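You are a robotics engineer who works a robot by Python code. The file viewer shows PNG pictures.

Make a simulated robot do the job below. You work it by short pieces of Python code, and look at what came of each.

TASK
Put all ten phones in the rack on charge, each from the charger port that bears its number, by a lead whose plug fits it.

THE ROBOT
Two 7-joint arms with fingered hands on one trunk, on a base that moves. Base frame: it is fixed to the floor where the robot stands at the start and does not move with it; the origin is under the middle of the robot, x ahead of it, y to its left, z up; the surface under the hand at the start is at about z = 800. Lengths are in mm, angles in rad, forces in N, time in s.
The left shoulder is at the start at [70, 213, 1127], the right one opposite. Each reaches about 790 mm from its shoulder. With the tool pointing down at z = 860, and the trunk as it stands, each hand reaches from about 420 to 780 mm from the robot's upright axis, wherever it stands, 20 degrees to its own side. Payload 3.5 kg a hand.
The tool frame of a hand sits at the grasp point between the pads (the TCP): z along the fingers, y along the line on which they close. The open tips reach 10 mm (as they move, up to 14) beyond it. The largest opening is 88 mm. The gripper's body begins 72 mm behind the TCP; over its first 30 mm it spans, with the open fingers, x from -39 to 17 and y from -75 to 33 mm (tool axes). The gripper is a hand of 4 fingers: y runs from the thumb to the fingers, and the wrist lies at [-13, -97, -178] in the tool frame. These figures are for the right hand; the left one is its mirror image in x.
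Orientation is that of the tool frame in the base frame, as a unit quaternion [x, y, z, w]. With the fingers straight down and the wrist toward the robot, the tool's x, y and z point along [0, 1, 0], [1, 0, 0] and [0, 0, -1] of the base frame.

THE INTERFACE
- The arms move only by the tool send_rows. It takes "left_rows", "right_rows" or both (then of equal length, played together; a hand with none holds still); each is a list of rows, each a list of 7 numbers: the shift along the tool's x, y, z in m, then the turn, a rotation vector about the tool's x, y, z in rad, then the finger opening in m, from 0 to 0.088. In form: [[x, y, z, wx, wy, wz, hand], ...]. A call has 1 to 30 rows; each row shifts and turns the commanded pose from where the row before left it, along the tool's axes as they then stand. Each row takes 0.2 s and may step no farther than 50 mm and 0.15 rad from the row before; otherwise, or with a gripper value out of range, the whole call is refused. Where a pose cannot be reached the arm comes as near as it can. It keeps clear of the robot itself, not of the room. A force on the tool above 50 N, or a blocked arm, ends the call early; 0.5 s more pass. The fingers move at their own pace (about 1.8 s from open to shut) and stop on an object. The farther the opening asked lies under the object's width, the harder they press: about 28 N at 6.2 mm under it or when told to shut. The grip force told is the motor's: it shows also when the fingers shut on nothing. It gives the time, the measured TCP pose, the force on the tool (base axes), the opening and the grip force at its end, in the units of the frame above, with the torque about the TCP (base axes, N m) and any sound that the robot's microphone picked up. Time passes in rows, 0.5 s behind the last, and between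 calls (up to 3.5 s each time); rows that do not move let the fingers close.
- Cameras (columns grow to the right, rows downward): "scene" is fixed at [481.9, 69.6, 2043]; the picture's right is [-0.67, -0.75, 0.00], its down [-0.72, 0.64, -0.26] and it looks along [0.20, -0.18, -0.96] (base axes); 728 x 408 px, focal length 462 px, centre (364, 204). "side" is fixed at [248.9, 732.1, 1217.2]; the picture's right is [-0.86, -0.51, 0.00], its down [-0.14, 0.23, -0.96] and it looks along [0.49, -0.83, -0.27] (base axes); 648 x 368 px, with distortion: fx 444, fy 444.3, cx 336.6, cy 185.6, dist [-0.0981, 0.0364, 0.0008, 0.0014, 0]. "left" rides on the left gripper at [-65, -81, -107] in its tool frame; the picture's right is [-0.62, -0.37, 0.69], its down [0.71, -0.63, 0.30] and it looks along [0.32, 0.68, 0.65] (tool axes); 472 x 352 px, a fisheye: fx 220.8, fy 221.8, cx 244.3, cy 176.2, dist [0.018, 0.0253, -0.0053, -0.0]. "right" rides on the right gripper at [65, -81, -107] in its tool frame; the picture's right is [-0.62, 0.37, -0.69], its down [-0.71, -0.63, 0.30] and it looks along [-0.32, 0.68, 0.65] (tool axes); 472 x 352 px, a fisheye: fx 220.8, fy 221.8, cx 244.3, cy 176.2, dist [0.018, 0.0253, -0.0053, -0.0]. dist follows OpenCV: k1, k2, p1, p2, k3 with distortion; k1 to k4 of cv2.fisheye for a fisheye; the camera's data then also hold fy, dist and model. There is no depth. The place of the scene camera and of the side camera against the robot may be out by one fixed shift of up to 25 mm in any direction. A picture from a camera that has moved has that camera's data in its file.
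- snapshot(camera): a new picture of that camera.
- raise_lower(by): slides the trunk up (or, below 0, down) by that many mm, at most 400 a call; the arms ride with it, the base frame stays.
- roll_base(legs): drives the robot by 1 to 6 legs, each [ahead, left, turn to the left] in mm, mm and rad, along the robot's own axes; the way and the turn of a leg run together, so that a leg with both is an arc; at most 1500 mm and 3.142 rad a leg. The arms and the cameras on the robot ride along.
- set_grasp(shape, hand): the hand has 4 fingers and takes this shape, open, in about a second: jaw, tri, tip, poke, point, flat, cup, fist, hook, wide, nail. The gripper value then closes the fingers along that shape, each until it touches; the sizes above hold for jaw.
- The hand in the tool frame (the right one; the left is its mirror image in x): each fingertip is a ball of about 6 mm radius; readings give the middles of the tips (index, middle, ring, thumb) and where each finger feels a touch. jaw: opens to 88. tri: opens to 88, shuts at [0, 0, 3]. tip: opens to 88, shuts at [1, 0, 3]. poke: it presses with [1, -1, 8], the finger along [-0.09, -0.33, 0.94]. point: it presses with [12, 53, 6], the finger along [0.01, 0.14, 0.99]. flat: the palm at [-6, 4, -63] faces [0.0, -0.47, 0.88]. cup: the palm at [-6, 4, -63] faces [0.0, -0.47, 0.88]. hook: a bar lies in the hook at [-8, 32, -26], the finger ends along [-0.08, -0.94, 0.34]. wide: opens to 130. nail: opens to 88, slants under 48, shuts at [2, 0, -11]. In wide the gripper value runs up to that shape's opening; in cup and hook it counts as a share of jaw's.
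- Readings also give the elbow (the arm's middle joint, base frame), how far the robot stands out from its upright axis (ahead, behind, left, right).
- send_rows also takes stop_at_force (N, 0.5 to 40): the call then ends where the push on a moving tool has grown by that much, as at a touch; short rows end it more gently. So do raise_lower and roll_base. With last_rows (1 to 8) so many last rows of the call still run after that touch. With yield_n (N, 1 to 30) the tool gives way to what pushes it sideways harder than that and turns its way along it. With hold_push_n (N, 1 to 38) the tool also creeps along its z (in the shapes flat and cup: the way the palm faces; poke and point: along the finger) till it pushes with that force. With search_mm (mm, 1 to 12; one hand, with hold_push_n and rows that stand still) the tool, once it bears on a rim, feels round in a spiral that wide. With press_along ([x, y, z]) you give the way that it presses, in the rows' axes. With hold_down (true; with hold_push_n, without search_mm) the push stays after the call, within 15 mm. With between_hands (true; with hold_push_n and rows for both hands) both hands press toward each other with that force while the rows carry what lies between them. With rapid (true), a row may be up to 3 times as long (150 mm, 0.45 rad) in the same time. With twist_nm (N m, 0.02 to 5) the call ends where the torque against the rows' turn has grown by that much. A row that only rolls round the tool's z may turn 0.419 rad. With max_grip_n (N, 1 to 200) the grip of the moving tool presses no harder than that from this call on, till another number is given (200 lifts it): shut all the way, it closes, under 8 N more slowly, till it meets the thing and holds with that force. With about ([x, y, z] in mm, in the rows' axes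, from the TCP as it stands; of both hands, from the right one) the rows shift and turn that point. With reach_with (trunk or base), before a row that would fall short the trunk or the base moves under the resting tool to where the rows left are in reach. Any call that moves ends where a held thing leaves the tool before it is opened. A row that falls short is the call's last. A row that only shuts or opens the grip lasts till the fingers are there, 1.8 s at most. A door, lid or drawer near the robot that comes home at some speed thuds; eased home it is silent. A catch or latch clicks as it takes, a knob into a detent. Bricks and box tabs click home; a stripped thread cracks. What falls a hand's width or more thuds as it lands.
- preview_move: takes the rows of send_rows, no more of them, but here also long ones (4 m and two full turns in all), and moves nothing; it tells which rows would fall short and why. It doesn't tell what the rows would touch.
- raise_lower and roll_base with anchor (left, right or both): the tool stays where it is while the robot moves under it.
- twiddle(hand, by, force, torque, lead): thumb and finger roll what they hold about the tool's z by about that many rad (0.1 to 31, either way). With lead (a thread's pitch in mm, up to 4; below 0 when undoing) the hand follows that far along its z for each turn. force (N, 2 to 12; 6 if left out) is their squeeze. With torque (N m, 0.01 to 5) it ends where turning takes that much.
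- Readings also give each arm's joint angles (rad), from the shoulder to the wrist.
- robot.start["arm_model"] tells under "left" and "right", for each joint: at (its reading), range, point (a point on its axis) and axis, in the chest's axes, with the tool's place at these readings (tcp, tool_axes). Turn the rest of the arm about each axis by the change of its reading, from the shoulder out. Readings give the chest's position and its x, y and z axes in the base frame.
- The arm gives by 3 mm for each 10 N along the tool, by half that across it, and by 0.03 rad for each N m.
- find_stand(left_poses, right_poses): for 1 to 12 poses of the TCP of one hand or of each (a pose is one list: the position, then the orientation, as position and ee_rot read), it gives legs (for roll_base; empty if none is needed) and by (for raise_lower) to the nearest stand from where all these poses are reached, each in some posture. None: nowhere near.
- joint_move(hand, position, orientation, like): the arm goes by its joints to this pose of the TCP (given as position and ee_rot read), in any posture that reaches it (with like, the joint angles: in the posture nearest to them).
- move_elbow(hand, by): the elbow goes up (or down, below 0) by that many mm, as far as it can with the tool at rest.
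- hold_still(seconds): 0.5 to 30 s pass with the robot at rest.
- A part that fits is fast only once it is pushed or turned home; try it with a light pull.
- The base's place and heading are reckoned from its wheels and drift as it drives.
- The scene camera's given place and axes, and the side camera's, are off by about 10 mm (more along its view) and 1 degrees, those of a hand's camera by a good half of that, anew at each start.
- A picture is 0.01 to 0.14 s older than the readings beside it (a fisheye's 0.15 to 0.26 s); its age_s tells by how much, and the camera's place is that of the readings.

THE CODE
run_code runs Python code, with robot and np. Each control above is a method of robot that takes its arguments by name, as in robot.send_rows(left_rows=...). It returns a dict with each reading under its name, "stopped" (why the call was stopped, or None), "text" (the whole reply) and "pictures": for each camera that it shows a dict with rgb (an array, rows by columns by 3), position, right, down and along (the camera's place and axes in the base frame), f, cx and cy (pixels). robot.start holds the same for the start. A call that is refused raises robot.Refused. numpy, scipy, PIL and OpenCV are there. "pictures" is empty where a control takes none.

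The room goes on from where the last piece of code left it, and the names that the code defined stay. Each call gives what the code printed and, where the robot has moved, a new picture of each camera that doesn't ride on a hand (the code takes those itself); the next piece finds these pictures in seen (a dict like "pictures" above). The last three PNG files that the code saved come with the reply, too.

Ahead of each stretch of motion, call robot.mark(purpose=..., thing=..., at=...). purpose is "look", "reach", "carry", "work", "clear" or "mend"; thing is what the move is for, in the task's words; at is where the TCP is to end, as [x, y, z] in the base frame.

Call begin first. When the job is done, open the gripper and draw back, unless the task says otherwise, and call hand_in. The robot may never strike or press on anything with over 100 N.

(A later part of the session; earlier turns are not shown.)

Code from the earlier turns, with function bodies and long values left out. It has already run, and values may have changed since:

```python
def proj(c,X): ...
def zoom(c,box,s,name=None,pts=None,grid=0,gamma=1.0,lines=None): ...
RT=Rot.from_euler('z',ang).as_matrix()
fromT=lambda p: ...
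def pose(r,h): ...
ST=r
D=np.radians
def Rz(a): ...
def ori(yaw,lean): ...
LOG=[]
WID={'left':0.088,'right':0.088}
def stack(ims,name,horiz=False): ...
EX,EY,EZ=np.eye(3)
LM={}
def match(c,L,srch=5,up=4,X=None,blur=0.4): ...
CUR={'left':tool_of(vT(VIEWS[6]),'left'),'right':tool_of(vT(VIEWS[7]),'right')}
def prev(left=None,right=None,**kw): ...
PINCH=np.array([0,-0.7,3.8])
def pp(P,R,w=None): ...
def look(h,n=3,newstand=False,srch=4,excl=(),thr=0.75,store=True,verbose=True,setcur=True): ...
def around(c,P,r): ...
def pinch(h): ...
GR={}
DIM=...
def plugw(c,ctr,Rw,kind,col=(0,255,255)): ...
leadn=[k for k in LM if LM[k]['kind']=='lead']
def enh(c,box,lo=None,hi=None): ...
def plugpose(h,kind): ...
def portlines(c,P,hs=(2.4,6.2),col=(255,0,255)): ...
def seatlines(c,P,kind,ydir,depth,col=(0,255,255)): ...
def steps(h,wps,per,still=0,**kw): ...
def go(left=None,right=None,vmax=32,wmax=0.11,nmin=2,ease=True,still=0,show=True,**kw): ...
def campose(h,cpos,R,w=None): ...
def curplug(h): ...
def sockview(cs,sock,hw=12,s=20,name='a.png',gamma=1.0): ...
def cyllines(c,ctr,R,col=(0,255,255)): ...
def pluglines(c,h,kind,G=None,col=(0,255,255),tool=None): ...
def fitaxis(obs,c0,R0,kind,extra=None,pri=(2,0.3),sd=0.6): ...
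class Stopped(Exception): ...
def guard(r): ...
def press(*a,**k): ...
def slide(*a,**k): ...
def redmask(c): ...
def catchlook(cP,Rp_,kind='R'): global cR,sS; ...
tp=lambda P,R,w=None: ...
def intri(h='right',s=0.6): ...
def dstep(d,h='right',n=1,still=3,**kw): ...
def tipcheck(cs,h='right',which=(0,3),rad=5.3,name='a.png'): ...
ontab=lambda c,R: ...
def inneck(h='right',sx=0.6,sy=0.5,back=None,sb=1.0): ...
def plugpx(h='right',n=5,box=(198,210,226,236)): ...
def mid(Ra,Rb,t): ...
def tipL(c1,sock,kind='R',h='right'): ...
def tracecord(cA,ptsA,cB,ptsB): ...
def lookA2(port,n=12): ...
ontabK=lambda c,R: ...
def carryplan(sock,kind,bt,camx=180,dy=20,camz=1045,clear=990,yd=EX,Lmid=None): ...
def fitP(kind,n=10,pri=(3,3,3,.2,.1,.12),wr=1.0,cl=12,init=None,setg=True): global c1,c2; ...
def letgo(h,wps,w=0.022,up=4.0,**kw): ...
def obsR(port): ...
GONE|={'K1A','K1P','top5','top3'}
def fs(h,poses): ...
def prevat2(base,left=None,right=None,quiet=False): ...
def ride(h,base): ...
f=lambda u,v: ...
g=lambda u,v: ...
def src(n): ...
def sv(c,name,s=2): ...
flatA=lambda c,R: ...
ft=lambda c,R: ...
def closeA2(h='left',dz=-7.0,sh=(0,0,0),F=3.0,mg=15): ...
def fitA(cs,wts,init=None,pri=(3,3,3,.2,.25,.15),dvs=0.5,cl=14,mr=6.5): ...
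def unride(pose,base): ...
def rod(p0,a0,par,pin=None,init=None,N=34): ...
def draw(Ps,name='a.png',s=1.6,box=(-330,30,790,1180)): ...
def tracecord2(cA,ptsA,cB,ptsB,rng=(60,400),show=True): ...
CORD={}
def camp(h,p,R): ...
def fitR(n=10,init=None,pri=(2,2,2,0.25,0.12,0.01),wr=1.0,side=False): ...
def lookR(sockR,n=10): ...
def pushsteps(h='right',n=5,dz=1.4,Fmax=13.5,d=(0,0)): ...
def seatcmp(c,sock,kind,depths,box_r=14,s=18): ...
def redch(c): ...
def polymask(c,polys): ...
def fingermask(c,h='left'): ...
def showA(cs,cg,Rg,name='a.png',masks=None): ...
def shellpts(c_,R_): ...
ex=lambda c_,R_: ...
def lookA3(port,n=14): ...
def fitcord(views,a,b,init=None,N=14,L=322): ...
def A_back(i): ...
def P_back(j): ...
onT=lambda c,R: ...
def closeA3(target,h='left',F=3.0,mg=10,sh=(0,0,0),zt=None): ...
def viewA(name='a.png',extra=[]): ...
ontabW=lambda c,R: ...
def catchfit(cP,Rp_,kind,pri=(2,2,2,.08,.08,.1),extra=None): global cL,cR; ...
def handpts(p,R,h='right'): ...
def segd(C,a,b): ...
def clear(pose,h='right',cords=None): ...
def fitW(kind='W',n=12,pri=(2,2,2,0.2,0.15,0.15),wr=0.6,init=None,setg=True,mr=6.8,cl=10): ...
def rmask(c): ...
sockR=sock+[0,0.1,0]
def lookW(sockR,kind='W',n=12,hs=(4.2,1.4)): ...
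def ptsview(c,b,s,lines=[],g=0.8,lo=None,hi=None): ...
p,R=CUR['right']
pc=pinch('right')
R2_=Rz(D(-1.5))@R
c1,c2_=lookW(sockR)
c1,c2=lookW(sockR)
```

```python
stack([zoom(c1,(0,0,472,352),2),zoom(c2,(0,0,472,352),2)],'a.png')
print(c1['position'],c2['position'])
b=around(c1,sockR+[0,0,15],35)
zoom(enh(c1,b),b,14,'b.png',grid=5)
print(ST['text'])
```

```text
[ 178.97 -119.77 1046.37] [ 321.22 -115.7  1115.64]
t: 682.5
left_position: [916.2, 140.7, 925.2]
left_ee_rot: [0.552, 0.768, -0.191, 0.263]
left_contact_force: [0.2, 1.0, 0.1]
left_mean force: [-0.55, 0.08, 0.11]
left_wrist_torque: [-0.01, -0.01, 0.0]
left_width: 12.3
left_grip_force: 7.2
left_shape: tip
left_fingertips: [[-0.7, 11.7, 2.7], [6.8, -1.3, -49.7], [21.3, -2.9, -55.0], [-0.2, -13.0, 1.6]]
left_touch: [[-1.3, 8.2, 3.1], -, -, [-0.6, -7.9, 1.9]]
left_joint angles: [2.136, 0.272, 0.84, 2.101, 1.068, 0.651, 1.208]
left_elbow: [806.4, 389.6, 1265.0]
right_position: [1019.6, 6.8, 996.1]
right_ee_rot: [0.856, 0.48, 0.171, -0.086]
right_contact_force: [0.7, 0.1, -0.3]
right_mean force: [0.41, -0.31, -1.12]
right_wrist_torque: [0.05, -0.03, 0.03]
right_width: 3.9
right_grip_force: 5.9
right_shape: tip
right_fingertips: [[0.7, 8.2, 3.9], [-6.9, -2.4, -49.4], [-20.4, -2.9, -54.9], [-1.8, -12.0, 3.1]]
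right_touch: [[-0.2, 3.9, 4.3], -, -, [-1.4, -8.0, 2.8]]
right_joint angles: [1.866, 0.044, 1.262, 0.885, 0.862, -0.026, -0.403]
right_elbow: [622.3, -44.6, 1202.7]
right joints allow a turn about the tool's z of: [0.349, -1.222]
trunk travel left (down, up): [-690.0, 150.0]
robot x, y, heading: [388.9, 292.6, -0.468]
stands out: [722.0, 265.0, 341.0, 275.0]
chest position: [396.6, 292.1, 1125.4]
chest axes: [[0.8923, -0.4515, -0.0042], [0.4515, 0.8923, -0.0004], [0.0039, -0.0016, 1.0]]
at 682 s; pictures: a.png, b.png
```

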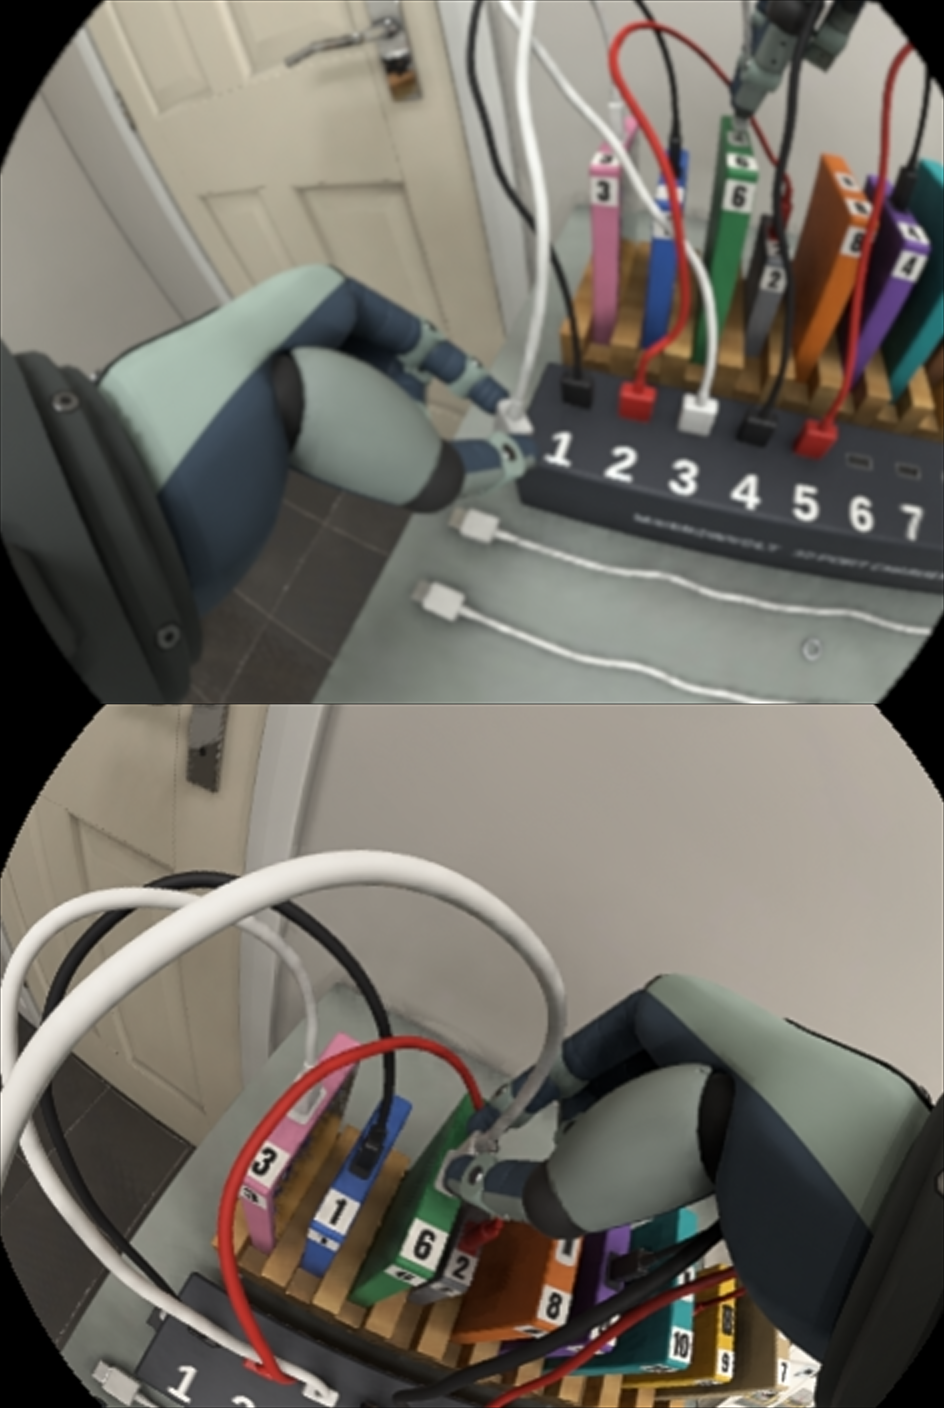

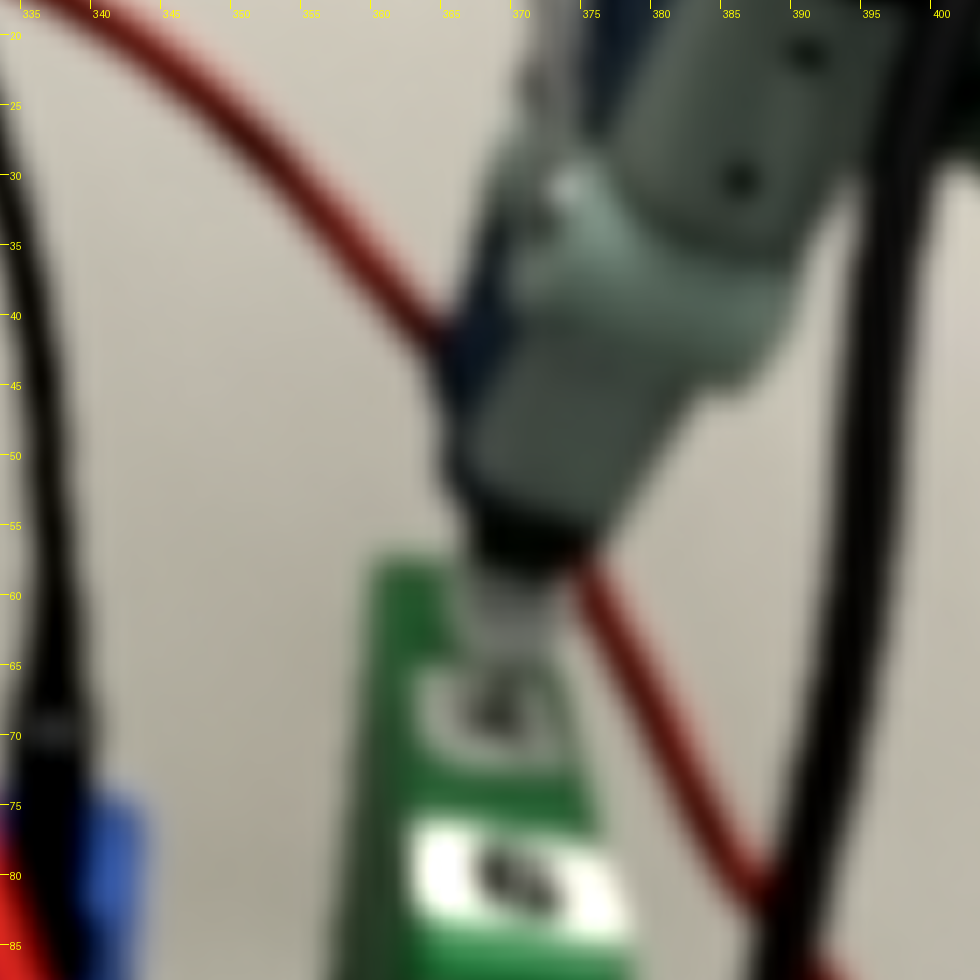

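```python
def row(l,h='right'):
    tp_=l[h+'_fingertips'];tc=l.get(h+'_touch')
    p,R=pose(l,h);F=np.array(l.get(h+'_mean force',l[h+'_contact_force']))
    return f"{l['t']:7.1f} z{p[2]:7.1f} xy{np.round(p[:2],1)} F{np.round(F@RT,1)} g{l[h+'_grip_force']:5.1f} w{l[h+'_width']:5.1f} I{tp_[0]} T{tp_[3]} tc{tc[0] if tc else None}{tc[3] if tc else None}"
for l in LOG[-22:]: print(row(l))
print()
for i,l in enumerate(LOG):
    if l['right_grip_force']>11 : print(i,row(l))
```

```text
642.5 z  939.5 xy[701.9 -66.8] F[ 0.4  0.2 -0.8] g  0.0 w 20.1 I[-0.3, 16.6, 4.2] T[0.0, -18.5, 3.7] tcNoneNone
  644.1 z  939.7 xy[702.  -66.4] F[-1.2 -0.1 -0.1] g  0.0 w 20.1 I[-0.3, 16.6, 4.2] T[0.0, -18.5, 3.7] tcNoneNone
  645.3 z  939.5 xy[702.  -66.5] F[ 0.   0.  -0.2] g  0.1 w 20.1 I[-0.3, 16.6, 4.2] T[0.0, -18.5, 3.7] tcNoneNone
  647.8 z  941.1 xy[701.8 -66.9] F[ 0.   0.1 -0. ] g  0.0 w 20.1 I[-0.3, 16.6, 4.2] T[0.0, -18.5, 3.7] tcNoneNone
  651.4 z  890.1 xy[709.7 -66.4] F[-0.3  0.   0.3] g  0.1 w 20.1 I[-0.3, 16.6, 4.2] T[0.0, -18.5, 3.7] tcNoneNone
  653.9 z  825.2 xy[756.3  10.9] F[ 0.3  0.  -0.4] g  0.1 w 20.1 I[-0.3, 16.6, 4.2] T[0.0, -18.5, 3.7] tcNoneNone
  654.4 z  827.7 xy[754.9  12.5] F[-1.  -0.4 -0.3] g  0.1 w 20.1 I[-0.3, 16.6, 4.2] T[0.0, -18.5, 3.7] tcNoneNone
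  655.9 z  827.5 xy[754.8  12.5] F[-0.  -0.2  0.2] g  6.2 w  8.0 I[1.1, 9.7, 3.4] T[0.1, -11.7, 1.8] tc[-0.2, 5.5, 4.4][-0.7, -7.7, 1.8]
  660.2 z  972.1 xy[866.    0.1] F[-0.6 -0.4  0.3] g  5.7 w  8.2 I[1.1, 9.7, 3.4] T[1.0, -11.1, 1.7] tc[1.0, 5.3, 4.2][1.2, -7.5, 2.2]
  661.9 z  995.9 xy[898.2  27.2] F[ 0.  -0.3 -0.1] g  5.7 w  9.6 I[1.1, 9.7, 3.4] T[0.4, -11.2, 1.6] tc[0.6, 5.4, 2.4][-0.2, -7.1, 2.0]
  665.8 z 1006.5 xy[999.3  21.3] F[ 0.4  0.2 -0.3] g  6.4 w  9.6 I[1.1, 9.7, 3.4] T[0.4, -11.2, 1.6] tc[1.2, 5.3, 2.9][-0.3, -6.9, 2.6]
  667.3 z 1001.4 xy[1017.5    7.4] F[ 0.3 -0.4 -0.2] g  6.3 w  9.6 I[1.1, 9.7, 3.4] T[0.4, -11.2, 1.6] tc[1.6, 5.0, 3.8][-0.2, -7.3, 1.4]
  668.2 z  998.1 xy[1017.8    8.5] F[-0.1 -0.1  0.2] g  6.1 w  9.6 I[1.1, 9.7, 3.4] T[0.4, -11.2, 1.6] tc[1.7, 4.3, 2.7][-0.5, -6.8, 2.2]
  669.8 z  995.5 xy[1019.5    8. ] F[-0.8  0.5 -0.2] g  6.0 w  9.7 I[1.1, 9.7, 3.4] T[0.4, -11.2, 1.6] tc[1.1, 5.6, 2.7][-0.1, -6.9, 1.4]
  671.3 z  993.1 xy[1019.3    8.4] F[-0.5  0.   3.2] g 10.0 w  8.6 I[3.4, 7.8, 3.1] T[0.4, -11.2, 1.6] tc[2.0, 4.5, 3.1][1.1, -6.3, 1.7]
  672.6 z  993.3 xy[1017.7    7.3] F[-0.1  0.4  3.2] g  9.6 w  8.6 I[3.4, 7.8, 3.1] T[0.4, -11.2, 1.6] tc[2.9, 4.2, 3.6][1.0, -6.9, 2.2]
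  674.4 z  993.7 xy[1016.7    5.3] F[-0.  -0.2  3.1] g 10.1 w  8.6 I[2.9, 6.6, 3.4] T[-0.6, -11.5, 2.1] tc[2.1, 3.9, 2.8][0.4, -7.0, 3.2]
  676.7 z  996.6 xy[1020.9    6.6] F[-0.8  0.1 -0.9] g  5.8 w  6.7 I[1.5, 7.6, 3.1] T[0.3, -11.7, 2.7] tc[0.8, 4.6, 3.0][-0.2, -8.0, 3.3]
  678.1 z  994.8 xy[1020.4    6.4] F[-0.3 -1.2  1.3] g  5.7 w  6.7 I[1.5, 7.6, 3.1] T[0.3, -11.7, 2.7] tc[0.7, 3.4, 2.9][0.8, -8.1, 3.2]
  679.3 z  993.3 xy[1020.2    6.6] F[-0.7  0.2  4.6] g  9.5 w  6.5 I[1.9, 7.0, 3.5] T[-0.4, -12.1, 2.1] tc[0.8, 4.3, 3.3][1.0, -8.1, 2.8]
  680.7 z  991.7 xy[1019.4    6.2] F[-1.2  0.1  8.7] g 15.5 w  5.8 I[1.7, 6.3, 3.3] T[-0.4, -12.1, 2.1] tc[2.0, 3.9, 3.1][0.2, -8.4, 2.1]
  682.5 z  996.1 xy[1019.6    6.8] F[ 0.5 -0.1 -1.1] g  5.9 w  3.9 I[0.7, 8.2, 3.9] T[-1.8, -12.0, 3.1] tc[-0.2, 3.9, 4.3][-1.4, -8.0, 2.8]

9    21.1 z  810.1 xy[ 662.8 -105.8] F[0.  0.2 1.4] g 24.9 w  2.5 I[5.9, -19.9, -9.6] T[-2.5, 13.4, -6.3] tcNoneNone
38    92.9 z  982.7 xy[1038.7   69.8] F[-1.3 -0.9  2.8] g 16.0 w  7.7 I[4.9, 9.2, 2.7] T[0.1, -8.7, 1.7] tc[4.9, 6.3, 2.4][0.6, -4.7, 1.9]
43   101.6 z  983.4 xy[1041.2   70.9] F[-0.8 -0.4  3.4] g 16.3 w  9.1 I[2.1, 10.3, 3.0] T[1.3, -9.5, 1.4] tc[1.5, 6.9, 3.0][-0.2, -4.8, 1.8]
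44   102.9 z  983.1 xy[1039.5   69.5] F[-0.1  0.1  4.2] g 15.7 w  9.2 I[2.1, 10.3, 3.0] T[1.3, -9.5, 1.4] tc[1.8, 6.4, 3.1][0.8, -4.2, 1.3]
45   104.4 z  982.5 xy[1039.    67.3] F[1.7 0.4 7.3] g 25.9 w  8.2 I[1.0, 9.5, 3.4] T[1.8, -8.4, 1.6] tc[1.0, 7.8, 2.6][1.9, -3.8, 1.9]
46   105.6 z  983.5 xy[1039.5   71.1] F[ 0.5 -0.2  4.2] g 20.1 w  7.9 I[1.0, 9.5, 3.4] T[-0.5, -7.9, 2.0] tc[1.5, 7.4, 3.3][-0.4, -5.9, 2.6]
47   107.1 z  983.3 xy[1035.7   72.1] F[0.7 0.4 4.5] g 20.3 w  7.8 I[1.0, 9.5, 3.4] T[-1.0, -7.4, 2.5] tc[0.8, 6.9, 2.6][-1.2, -5.2, 1.8]
50   112.1 z  983.7 xy[1038.3   70.8] F[ 0.2 -0.6  0.7] g 12.6 w  8.3 I[3.2, 10.0, 2.5] T[1.0, -9.2, 2.7] tc[3.1, 6.4, 3.3][1.1, -5.9, 2.0]
51   113.3 z  982.5 xy[1040.3   68.9] F[ 0.1 -0.3  3.8] g 27.5 w  7.0 I[0.5, 10.0, 1.7] T[2.2, -8.7, 1.8] tc[1.0, 6.8, 3.0][1.2, -5.8, 2.4]
52   114.1 z  983.6 xy[1037.5   70.8] F[ 2.1 -0.1  5.5] g 27.3 w  6.9 I[0.5, 10.0, 1.7] T[2.2, -8.7, 1.8] tc[1.3, 6.9, 3.0][2.0, -5.9, 1.7]
53   115.5 z  980.5 xy[1038.6   69.4] F[ 2.4 -0.7  8.6] g 27.8 w  7.0 I[0.5, 10.0, 1.7] T[2.2, -8.7, 1.8] tc[1.1, 6.4, 2.6][2.8, -4.9, 1.3]
54   116.8 z  982.9 xy[1038.2   72.3] F[-0.2 -0.3  4.9] g 28.2 w  7.1 I[0.6, 9.0, 2.9] T[-2.0, -8.6, 1.9] tc[1.3, 7.2, 3.3][-0.9, -5.3, 1.9]
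55   133.6 z  981.7 xy[1041.    73.9] F[ 0.7 -0.1  1.7] g 12.7 w  7.9 I[2.1, 10.6, 2.7] T[0.0, -8.9, 1.8] tc[0.3, 7.2, 3.1][0.9, -5.1, 1.8]
56   134.9 z  981.3 xy[1038.7   70.7] F[1.7 0.8 3.3] g 27.8 w  7.4 I[2.1, 10.6, 2.7] T[1.0, -7.8, 2.7] tc[1.0, 7.3, 3.3][1.9, -5.1, 1.5]
57   135.7 z  981.0 xy[1038.8   70.8] F[1.3 0.2 3.4] g 28.0 w  7.4 I[2.1, 10.6, 2.7] T[1.0, -7.8, 2.7] tc[1.2, 7.0, 3.8][1.2, -4.9, 1.9]
58   137.3 z  978.1 xy[1037.6   69.6] F[ 1.8 -0.4  9.4] g 27.3 w  7.1 I[2.1, 10.6, 2.7] T[1.0, -7.8, 2.7] tc[1.3, 7.2, 3.6][1.8, -4.2, 1.8]
59   138.7 z  975.0 xy[1038.3   71.2] F[ 2.  -0.3 12.4] g 28.2 w  7.2 I[2.1, 10.6, 2.7] T[0.6, -8.2, 2.0] tc[1.3, 6.4, 2.4][0.6, -3.9, 1.4]
60   140.0 z  977.7 xy[1037.1   70.8] F[1.6 0.4 6.5] g 12.3 w  9.2 I[2.1, 10.6, 2.7] T[-1.7, -8.3, 1.9] tc[-0.7, 7.3, 2.8][-0.9, -5.0, 1.6]
72   168.1 z  823.3 xy[683.9 209.4] F[-0.   0.   0.2] g 14.2 w  8.3 I[4.4, 7.7, 2.8] T[-2.7, -6.9, 1.2] tc[4.4, 5.1, 2.6][-1.7, -3.9, 2.1]
92   220.2 z  972.9 xy[1028.2   45.6] F[0.8 0.1 2.8] g 15.9 w  7.1 I[1.6, 7.6, 2.7] T[-0.4, -8.9, 1.9] tc[1.6, 5.1, 3.5][-0.1, -5.7, 3.0]
93   222.0 z  973.1 xy[1029.7   43.5] F[0.7 0.4 6.9] g 28.8 w  5.3 I[1.6, 7.6, 2.7] T[0.9, -8.1, 1.5] tc[1.0, 5.7, 3.5][1.3, -5.4, 2.1]
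94   223.9 z  965.6 xy[1028.9   45.3] F[ 0.9 -0.5 11.4] g 27.9 w  5.4 I[0.8, 9.4, 3.1] T[3.5, -8.7, 0.6] tc[0.7, 5.5, 3.0][2.4, -3.8, 1.8]
95   224.8 z  965.6 xy[1029.2   45.8] F[-0.5 -1.  14.6] g 28.1 w  5.8 I[0.8, 9.4, 3.1] T[3.5, -8.7, 0.6] tc[1.3, 6.2, 4.1][2.2, -5.1, 2.8]
96   226.3 z  967.5 xy[1028.8   46.5] F[ 0.6 -0.4  6.9] g 12.3 w  6.0 I[1.7, 8.4, 3.8] T[-1.9, -8.6, 1.6] tc[1.8, 5.8, 3.7][-1.2, -5.5, 2.0]
110   255.3 z  827.0 xy[672.8  47.5] F[0.4 0.  2.7] g 11.8 w  2.6 I[6.9, 1.8, 2.0] T[2.4, -5.8, 1.2] tc[4.1, 2.0, 0.1][1.4, -2.2, 1.9]
112   259.2 z  815.2 xy[662.2  45.5] F[-0.4  0.3  1.8] g 12.2 w  0.0 I[5.8, 1.3, 2.0] T[0.9, 6.0, -1.9] tcNoneNone
129   290.5 z  932.0 xy[1000.9   -7.7] F[-1.5 -0.1  8. ] g 11.4 w  0.0 I[2.7, -5.9, 0.3] T[-6.2, 0.4, 2.1] tcNone[-2.1, -0.4, -2.4]
230   504.2 z  975.9 xy[974.  -64.9] F[1.1 0.1 4.9] g 12.9 w  2.9 I[1.9, 8.6, 3.5] T[3.1, -9.3, 1.3] tc[1.7, 5.1, 4.1][1.8, -5.5, 3.5]
231   505.8 z  972.4 xy[976.4 -62.3] F[ 1.6  0.9 10.2] g 20.2 w  3.0 I[1.3, 8.6, 4.5] T[3.3, -9.1, 2.3] tc[1.3, 5.9, 4.6][2.8, -5.4, 2.1]
232   507.8 z  972.6 xy[972.3 -68.5] F[1.2 2.  7.5] g 16.8 w  2.2 I[1.5, 6.9, 4.1] T[0.1, -8.9, 1.3] tc[0.7, 4.5, 4.0][0.4, -5.9, 2.7]
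233   509.1 z  972.2 xy[972.4 -68.6] F[ 1.4  1.5 11.9] g 21.8 w  2.8 I[1.9, 7.7, 4.4] T[0.1, -8.9, 1.3] tc[1.4, 5.2, 3.3][0.9, -6.3, 2.2]
234   510.7 z  969.8 xy[973.2 -64.7] F[ 0.5  0.3 10.1] g 22.2 w  2.6 I[0.8, 7.1, 3.9] T[0.1, -8.9, 1.3] tc[0.5, 4.6, 4.1][0.6, -5.4, 2.7]
317   680.7 z  991.7 xy[1019.4    6.2] F[-1.2  0.1  8.7] g 15.5 w  5.8 I[1.7, 6.3, 3.3] T[-0.4, -12.1, 2.1] tc[2.0, 3.9, 3.1][0.2, -8.4, 2.1]
at 682 s; pictures: none, as the robot has not moved
```

```python
L=[]
for k,v in list(globals().items()):
    if isinstance(v,dict) and 'rgb' in v and 'v' in v and isinstance(v['v'],dict):
        L.append((v['v']['st']['t'],v['v']['cam'],k))
L.sort();print(L)
ims=[]
for t,cam,k in L:
    if cam=='right' and t>655:
        c=globals()[k];b=(212,192,268,252);ims.append(zoom(enh(c,b),b,8,grid=10))
stack(ims,'a.png',True)
```

```text
[(446.6, 'right', 'x'), (482.9, 'right', 'cR_prev'), (602.4, 'left', 'c1b'), (602.4, 'right', 'c2b'), (603.3, 'left', 'c1c'), (603.3, 'right', 'c2c'), (640.2, 'left', 'cL0'), (640.2, 'right', 'cR0'), (655.9, 'left', 'cL'), (655.9, 'right', 'cR'), (661.9, 'right', 'e'), (665.8, 'right', 'c'), (682.5, 'left', 'c1'), (682.5, 'right', 'c2'), (682.5, 'right', 'c2_')]
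at 682 s; pictures: none, as the robot has not moved
```

```python
print(len(ims),[i.size for i in ims])
o=stack([ims[0],ims[1]],None,True);o2=stack([ims[2],ims[3]],None,True);stack([o,o2],'cmp.png')
```

```text
5 [(448, 480), (448, 480), (448, 480), (448, 480), (448, 480)]
at 682 s; pictures: cmp.png
```

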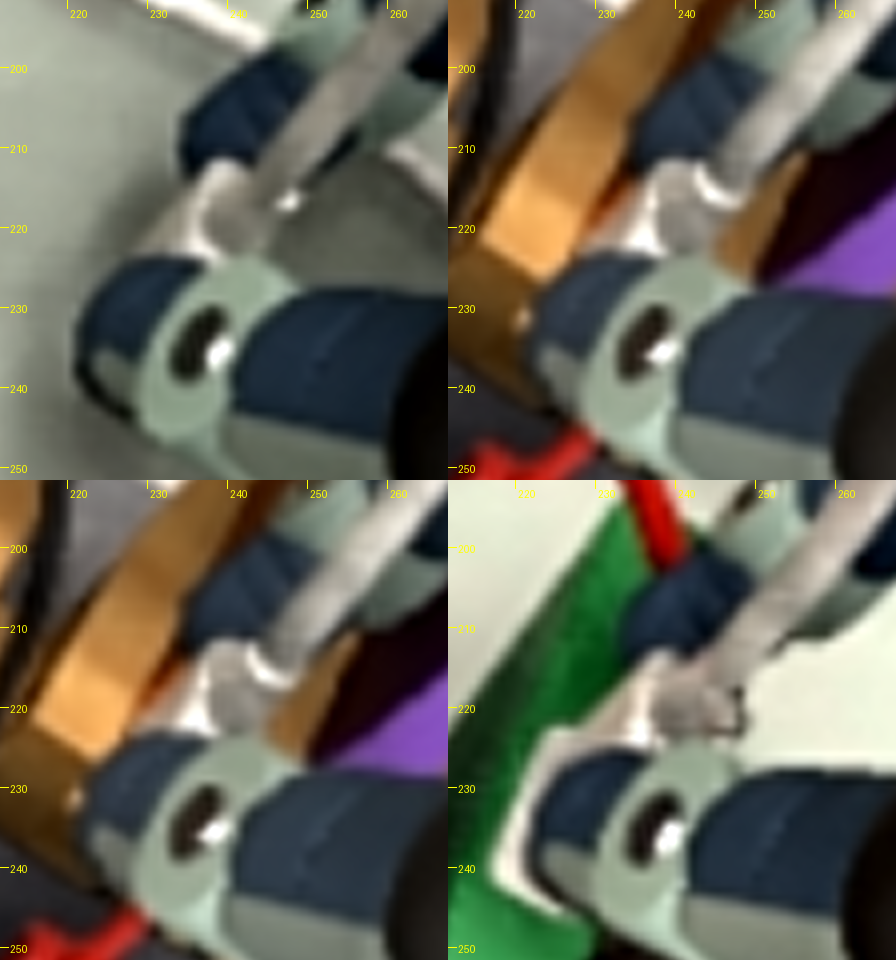

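```python
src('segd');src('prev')
for k,C in CORD.items():
    print(k,len(C),C[::max(1,len(C)//10)].round().astype(int).tolist())
tg=sockR+[0,0,4]
for cx,cy,cz in[(235,0,1040),(270,-20,1025),(260,-30,1015),(280,-10,1020),(250,-40,1010),(290,0,1020),(265,-10,1010),(300,10,1015)]:
    cp=np.array([cx,cy,cz],float)
    d={k:round(float(segd(C,cp,tg).min()),1) for k,C in CORD.items()}
    for yaw in(15,):
        P=campose('left',cp,ori(D(yaw),D(-38)))
        print(cp,d,'dist',np.linalg.norm(cp-tg).round(),'pinch',(P[0]+P[1]@PINCH).round(),clear(P,'left'))
```

```text
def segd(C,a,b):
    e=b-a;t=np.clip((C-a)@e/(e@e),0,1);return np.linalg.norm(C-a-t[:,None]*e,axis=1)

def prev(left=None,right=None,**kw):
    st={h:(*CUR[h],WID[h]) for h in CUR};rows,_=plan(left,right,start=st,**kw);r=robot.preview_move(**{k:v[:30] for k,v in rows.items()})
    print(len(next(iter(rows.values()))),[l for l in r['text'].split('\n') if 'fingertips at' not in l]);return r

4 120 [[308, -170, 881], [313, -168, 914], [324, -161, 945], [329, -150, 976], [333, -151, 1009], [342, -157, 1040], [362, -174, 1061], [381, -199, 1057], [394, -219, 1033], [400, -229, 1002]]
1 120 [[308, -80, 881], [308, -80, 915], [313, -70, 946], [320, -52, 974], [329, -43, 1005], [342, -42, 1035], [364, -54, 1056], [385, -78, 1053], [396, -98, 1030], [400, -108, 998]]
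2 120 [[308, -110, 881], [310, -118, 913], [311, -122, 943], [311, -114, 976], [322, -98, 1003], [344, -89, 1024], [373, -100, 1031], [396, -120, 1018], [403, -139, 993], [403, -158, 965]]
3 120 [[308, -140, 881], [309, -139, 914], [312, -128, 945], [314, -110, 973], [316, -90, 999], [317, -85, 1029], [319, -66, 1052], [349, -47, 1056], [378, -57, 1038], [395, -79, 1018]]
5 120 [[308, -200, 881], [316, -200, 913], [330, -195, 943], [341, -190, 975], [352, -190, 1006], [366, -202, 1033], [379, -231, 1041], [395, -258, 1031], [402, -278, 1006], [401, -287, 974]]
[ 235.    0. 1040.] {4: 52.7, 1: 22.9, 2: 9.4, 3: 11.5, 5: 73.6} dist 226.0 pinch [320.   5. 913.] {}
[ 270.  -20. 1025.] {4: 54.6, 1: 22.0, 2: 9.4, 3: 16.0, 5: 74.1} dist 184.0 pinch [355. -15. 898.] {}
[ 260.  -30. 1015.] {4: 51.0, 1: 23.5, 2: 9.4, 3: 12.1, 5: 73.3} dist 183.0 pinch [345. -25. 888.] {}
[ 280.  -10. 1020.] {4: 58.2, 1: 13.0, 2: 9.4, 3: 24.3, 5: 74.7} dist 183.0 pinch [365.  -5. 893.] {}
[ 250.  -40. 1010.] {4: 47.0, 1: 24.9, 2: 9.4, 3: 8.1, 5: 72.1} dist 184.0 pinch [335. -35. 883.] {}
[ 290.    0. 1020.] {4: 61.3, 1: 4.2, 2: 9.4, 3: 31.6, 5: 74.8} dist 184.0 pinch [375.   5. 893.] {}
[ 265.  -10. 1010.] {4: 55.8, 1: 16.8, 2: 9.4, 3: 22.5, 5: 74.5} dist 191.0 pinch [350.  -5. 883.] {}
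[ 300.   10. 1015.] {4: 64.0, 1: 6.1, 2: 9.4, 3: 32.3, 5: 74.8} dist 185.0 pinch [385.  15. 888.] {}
at 682 s; pictures: none, as the robot has not moved
```

```python
P1=campose('left',[215,-60,1038],ori(D(32),D(-38)));P2=campose('left',[262,-15,1024],ori(D(15),D(-38)))
for P in(P1,P2): print((P[0]+P[1]@PINCH).round(),clear(P,'left'))
print(clear(((P1[0]+CUR['left'][0])/2,ori(D(38),D(-38))),'left'),clear(((P1[0]+P2[0])/2,ori(D(24),D(-38))),'left'))
r=prev(left=[P1,P2])
```

```text
[295. -30. 911.] {}
[347. -10. 897.] {}
{} {}
7 ['every row is in reach']
at 682 s; pictures: scene, side
```

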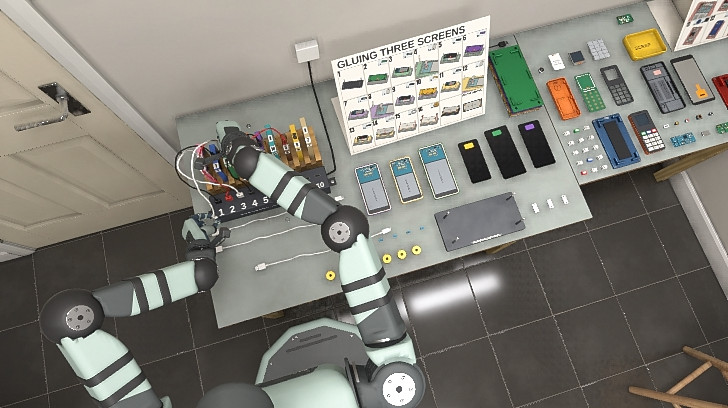

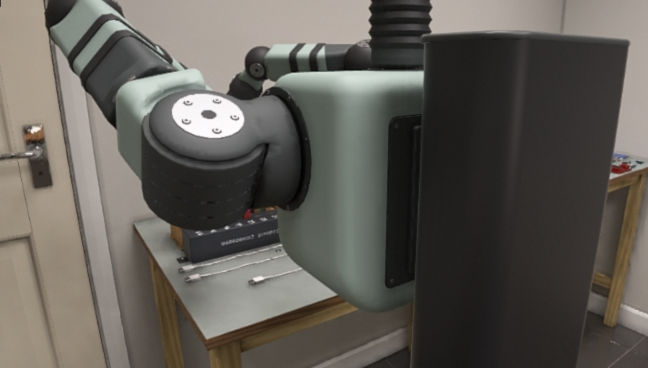

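```python
robot.mark(purpose='look',thing='small white plug at the socket of phone 6',at=fromT(P2[0]).tolist())
r=go(left=[P1,P2],still=2)
c1=look('left',16,excl=leadn,store=False)
b=around(c1,sockR+[0,0,10],24);e=enh(c1,b);cg,Rg=curplug('right')
stack([zoom(e,b,10,grid=5),zoom(e,b,10,lines=plugw(c1,cg,Rg,'W')+portlines(c1,sockR,(4.2,1.4)))],'a.png',True)
zoom(c1,(0,0,472,352),2,'b.png')
```

```text
t 684.9 stopped: None []
  left T [345.6  -5.7 899.5] F [-0.   0.1 -0.3] w 10.0 g 6.9 q [ 2.01  0.64  0.61  1.62  0.1   0.16 -0.09]  [[-0.9, 7.7, 2.5], -, -, [0.9, -7.4, 3.0]]
left n 5 inl 4 med 0.18 dv [ 1.75 -2.78 -0.01] [ 2.77 -0.78 -0.02] sd [0.33 0.34 0.36]
  pinch at [345.96  -9.64 897.57] was [347.22  -9.99 897.24] dR [-3.71  0.98  1.12]
at 685 s; pictures: scene, side, a.png, b.png
```

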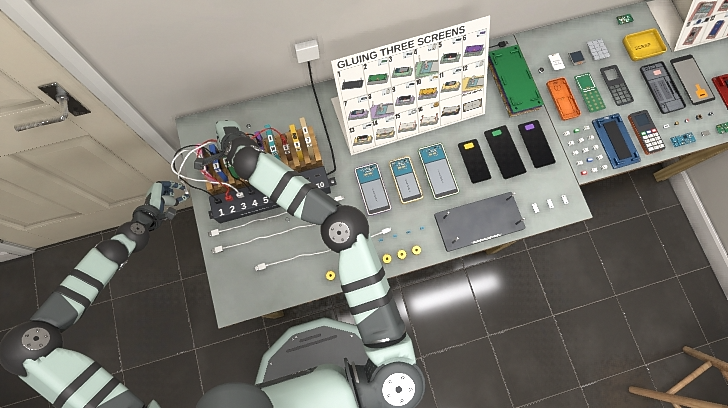

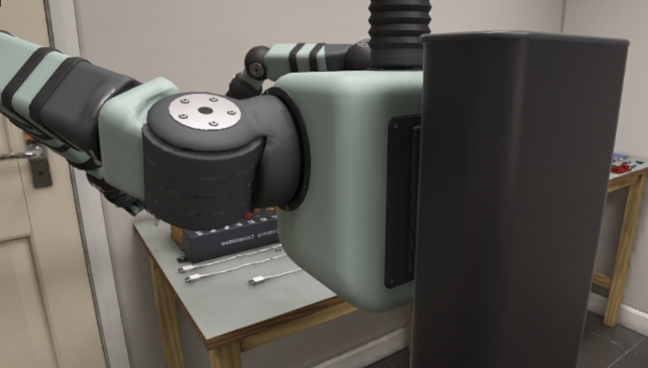

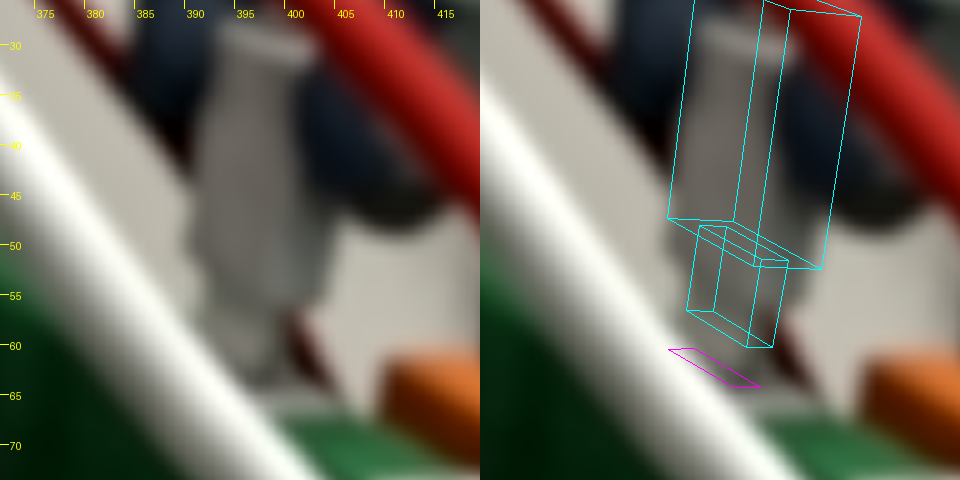

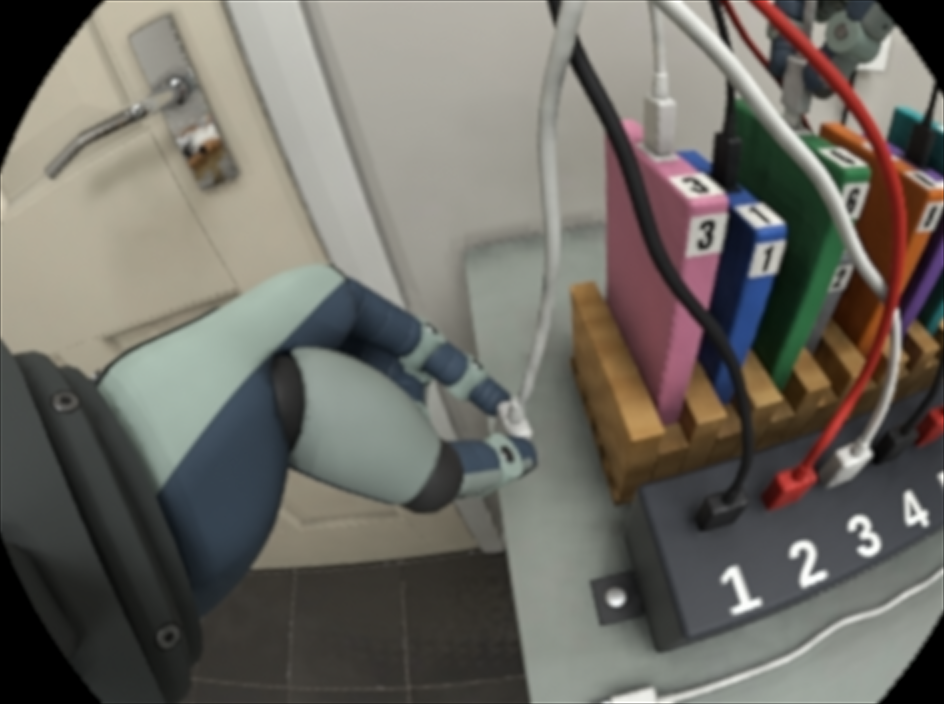

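```python
print(c1['v']['M'].keys())
for k,L in LM.items():
    if L['kind']=='phone':
        m=match(c1,L,4)
        print(k,L['X'].round(1),proj(c1,L['X'])[0].round(2),None if not m else (np.round(m[0]-proj(c1,L['X'])[0],2),round(m[1],2)))
b=(365,25,445,105);e=enh(c1,b)
ph=np.array([[363,-139.93+4.5,969.7],[437,-139.93+4.5,969.7],[437,-139.93-4.5,969.7],[363,-139.93-4.5,969.7],[363,-139.93+4.5,969.7]])
zoom(e,b,12,'a.png',grid=5,gamma=0.8,lines=portlines(c1,sockR,(4.2,1.4))+portlines(c1,sockR,(8,4),(255,255,0))+[[*proj(c1,ph)]])
```

```text
dict_keys(['n1', 'n2', 'n3', 'lab0', 'lab1'])
top0 [390.3 -80.2 963.4] [333.18  79.6 ] (array([0.64, 0.32]), 0.62)
top1 [ 390.6 -109.4  947.2] [365.97  96.14] (array([1.8 , 0.91]), 0.65)
top2 [ 390.1 -140.2  969.7] [403.24  67.13] (array([0.26, 0.05]), 0.42)
top3 [ 391.1 -169.5  919.9] [413.29 117.72] (array([-1.22,  2.86]), 0.49)
top4 [ 389.8 -200.   957.6] [448.    80.12] None
top5 [ 390.8 -230.3  951.2] [463.6  85.6] None
top6 [ 390.7 -260.1  967.7] [484.36  70.9 ] None
top7 [ 391.3 -289.7  923. ] [482.23 106.78] None
top8 [ 392.  -319.5  943.3] [499.9   90.85] None
top9 [ 391.4 -349.8  961.4] [515.82  78.11] None
lab0 [361.5 -80.5 950.8] [352.07 117.54] (array([0.82, 0.14]), 0.88)
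lab2 [ 360.7 -140.5  957.3] [425.63 100.91] (array([ 0.3 , -0.92]), 0.7)
lab3 [ 375.6 -170.3  908. ] [420.08 138.2 ] (array([-0.33,  0.13]), 0.68)
lab4 [ 363.2 -200.5  945.4] [465.15 108.01] None
lab5 [ 365.5 -230.   939. ] [477.79 110.78] None
lab6 [ 361.5 -259.4  954.7] [501.64  97.55] None
lab7 [ 377.  -290.   910.8] [486.77 122.71] None
lab8 [ 366.2 -320.   931.1] [512.03 111.99] None
lab9 [ 362.7 -350.   949.2] [529.97  99.7 ] None
lab1 [ 364.5 -111.1  935.1] [383.66 128.95] (array([0.12, 0.15]), 0.93)
at 685 s; pictures: a.png
```

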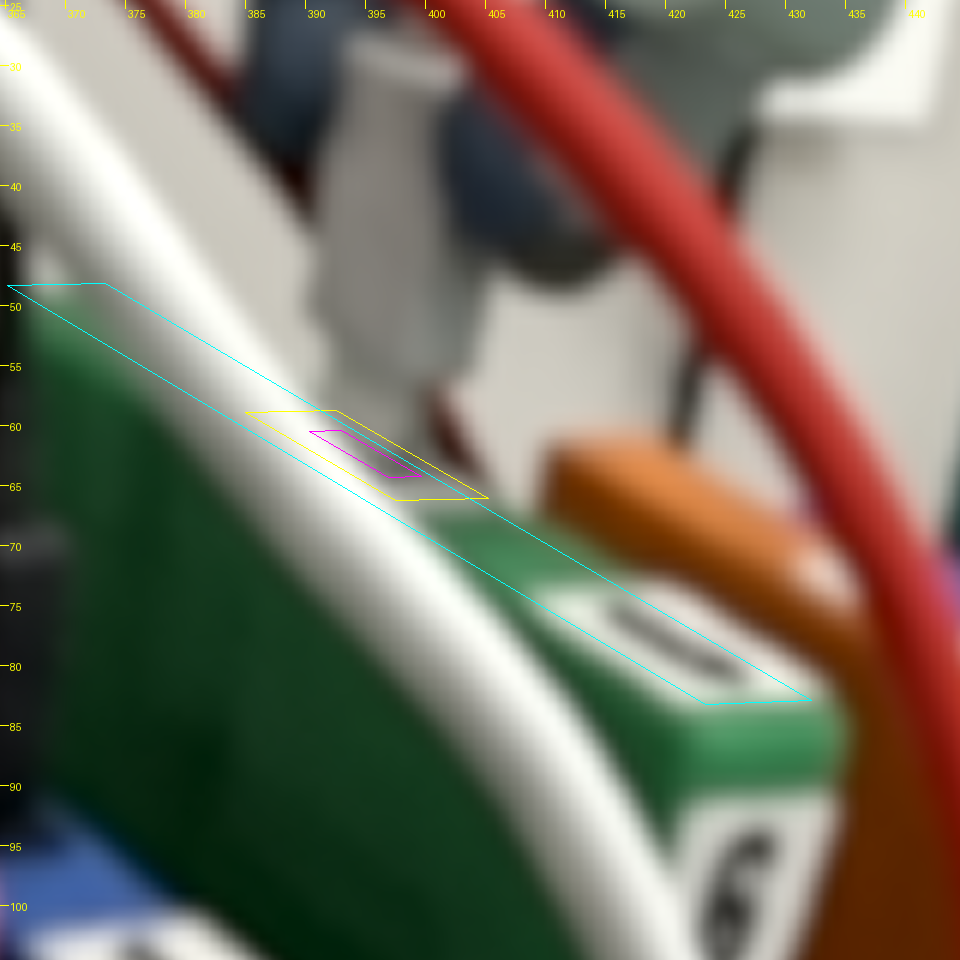

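```python
p,R=CUR['right'];CUR['right']=(p+[0,0,-2.9],R)
robot.mark(purpose='work',thing='small white plug into phone 6',at=fromT(CUR['right'][0]+[0,0,-8]).tolist())
r=slide('right',8,[0,0,0],n=4,still=3,Rn=Rz(D(-3))@R,max_grip_n=15)
print(row(LOG[-1]))
def diag(n=12,name='a.png',r=24):
    c=look('left',n,excl=leadn,store=False,verbose=False)
    b=around(c,sockR+[0,0,10],r);e=enh(c,b);cg,Rg=curplug('right')
    im=stack([zoom(e,b,10,grid=5),zoom(e,b,10,lines=plugw(c,cg,Rg,'W')+portlines(c,sockR,(4.2,1.4)))],name,True)
    print('tip-sock',plugpose('right','W')[0]-sockR);return c
c1=diag()
```

```text
t 686.6 stopped: None []
  right T [ 401.9 -138.8  993.9] F [-0.9  0.5  7.3] w 3.6 g 15.2 q [ 1.86  0.03  1.26  0.89  0.87  0.01 -0.36]  [[1.0, 4.3, 3.2], -, -, [-0.9, -7.9, 3.1]]
moved [ 0.49  0.36 -2.7 ] meanF [-0.91  0.51  7.3 ]
  686.6 z  993.9 xy[1020.5    7.4] F[-0.9  0.5  7.3] g 15.2 w  3.6 I[2.0, 7.0, 4.4] T[-2.3, -10.7, 3.4] tc[1.0, 4.3, 3.2][-0.9, -7.9, 3.1]
tip-sock [ 0.67 -0.62 -2.43]
at 687 s; pictures: scene, side, a.png
```

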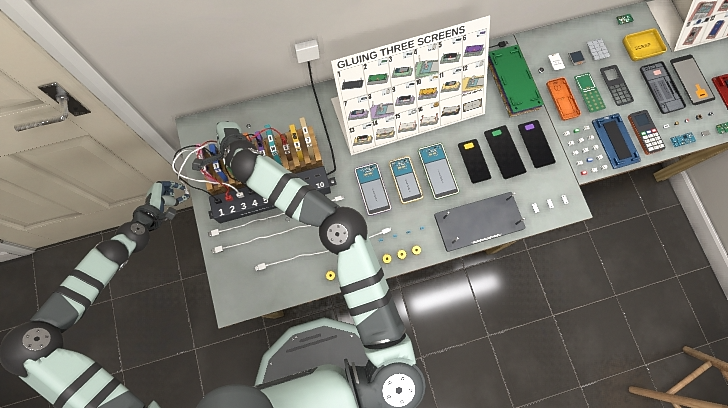

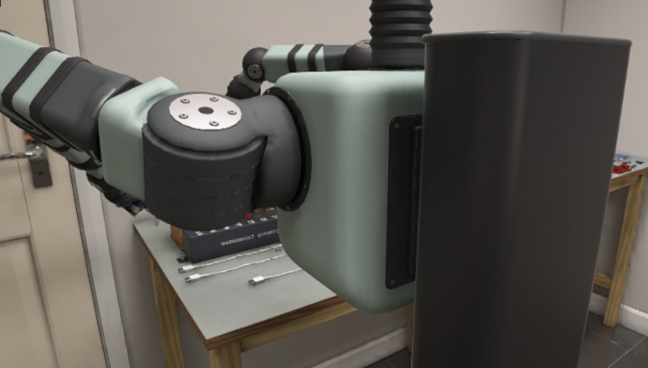

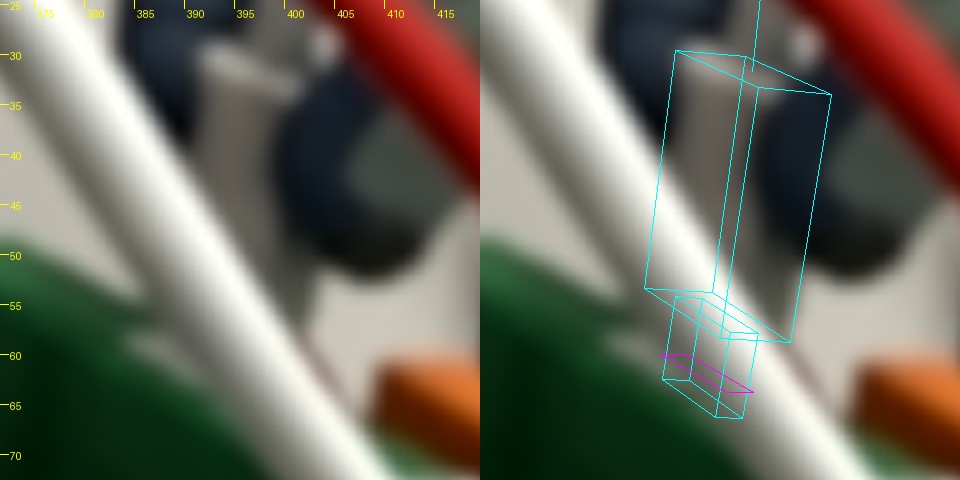

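```python
r=press('right',12.5,n=7,max_grip_n=21)
print(row(LOG[-1]),[l for l in r['text'].split('\n') if 'heard' in l])
c1=diag()
```

```text
t 688.3 stopped: None []
  right T [ 400.9 -138.3  990.8] F [-1.   0.6 10.1] w 2.4 g 20.9 q [ 1.85  0.03  1.26  0.89  0.87  0.02 -0.36]  [[1.1, 3.9, 3.2], -, -, [-1.1, -7.6, 3.1]]
moved [-1.03  0.48 -3.1 ] meanF [-0.99  0.58 10.09] right_touch: [[1.1, 3.9, 3.2], -, -, [-1.1, -7.6, 3.1]]
  688.3 z  990.8 xy[1019.8    8.3] F[-1.   0.6 10.1] g 20.9 w  2.4 I[1.0, 5.9, 4.1] T[-2.3, -10.7, 3.4] tc[1.1, 3.9, 3.2][-1.1, -7.6, 3.1] []
tip-sock [-0.37 -0.14 -5.53]
at 688 s; pictures: scene, side, a.png
```

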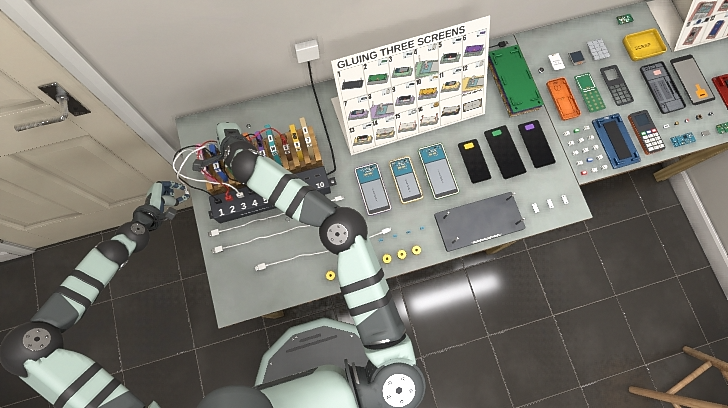

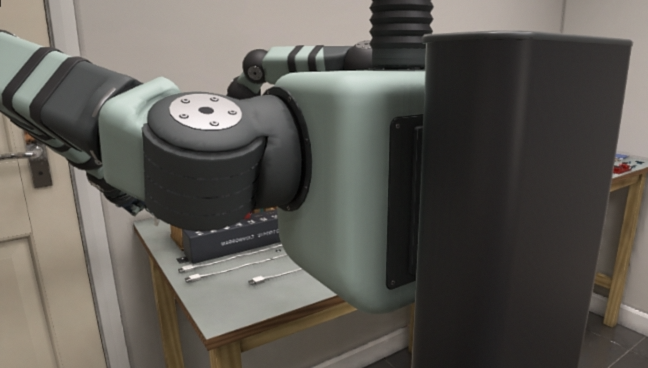

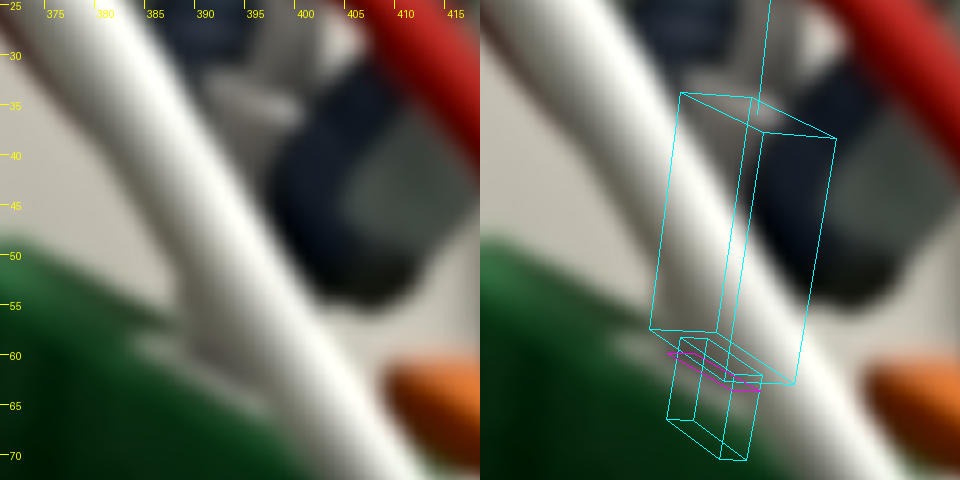

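```python
r=press('right',14,n=7,max_grip_n=22)
print(row(LOG[-1]),[l for l in r['text'].split('\n') if 'heard' in l])
c1=diag()
```

```text
t 690.0 stopped: None ['heard: snap']
  right T [ 402.6 -138.1  987.1] F [-0.7  0.3 11.9] w 1.3 g 22.6 q [ 1.85  0.04  1.25  0.89  0.86  0.02 -0.35]  [[1.0, 4.6, 4.6], -, -, [-1.2, -8.5, 2.7]]
moved [ 1.7  0.2 -3.7] meanF [-0.75  0.31 11.92] right_touch: [[1.0, 4.6, 4.6], -, -, [-1.2, -8.5, 2.7]]
  690.0 z  987.1 xy[1021.4    7.7] F[-0.7  0.3 11.9] g 22.6 w  1.3 I[1.0, 5.9, 4.1] T[-2.6, -10.4, 1.5] tc[1.0, 4.6, 4.6][-1.2, -8.5, 2.7] ['heard: snap']
tip-sock [ 1.33  0.05 -9.23]
at 690 s; pictures: scene, side, a.png
```

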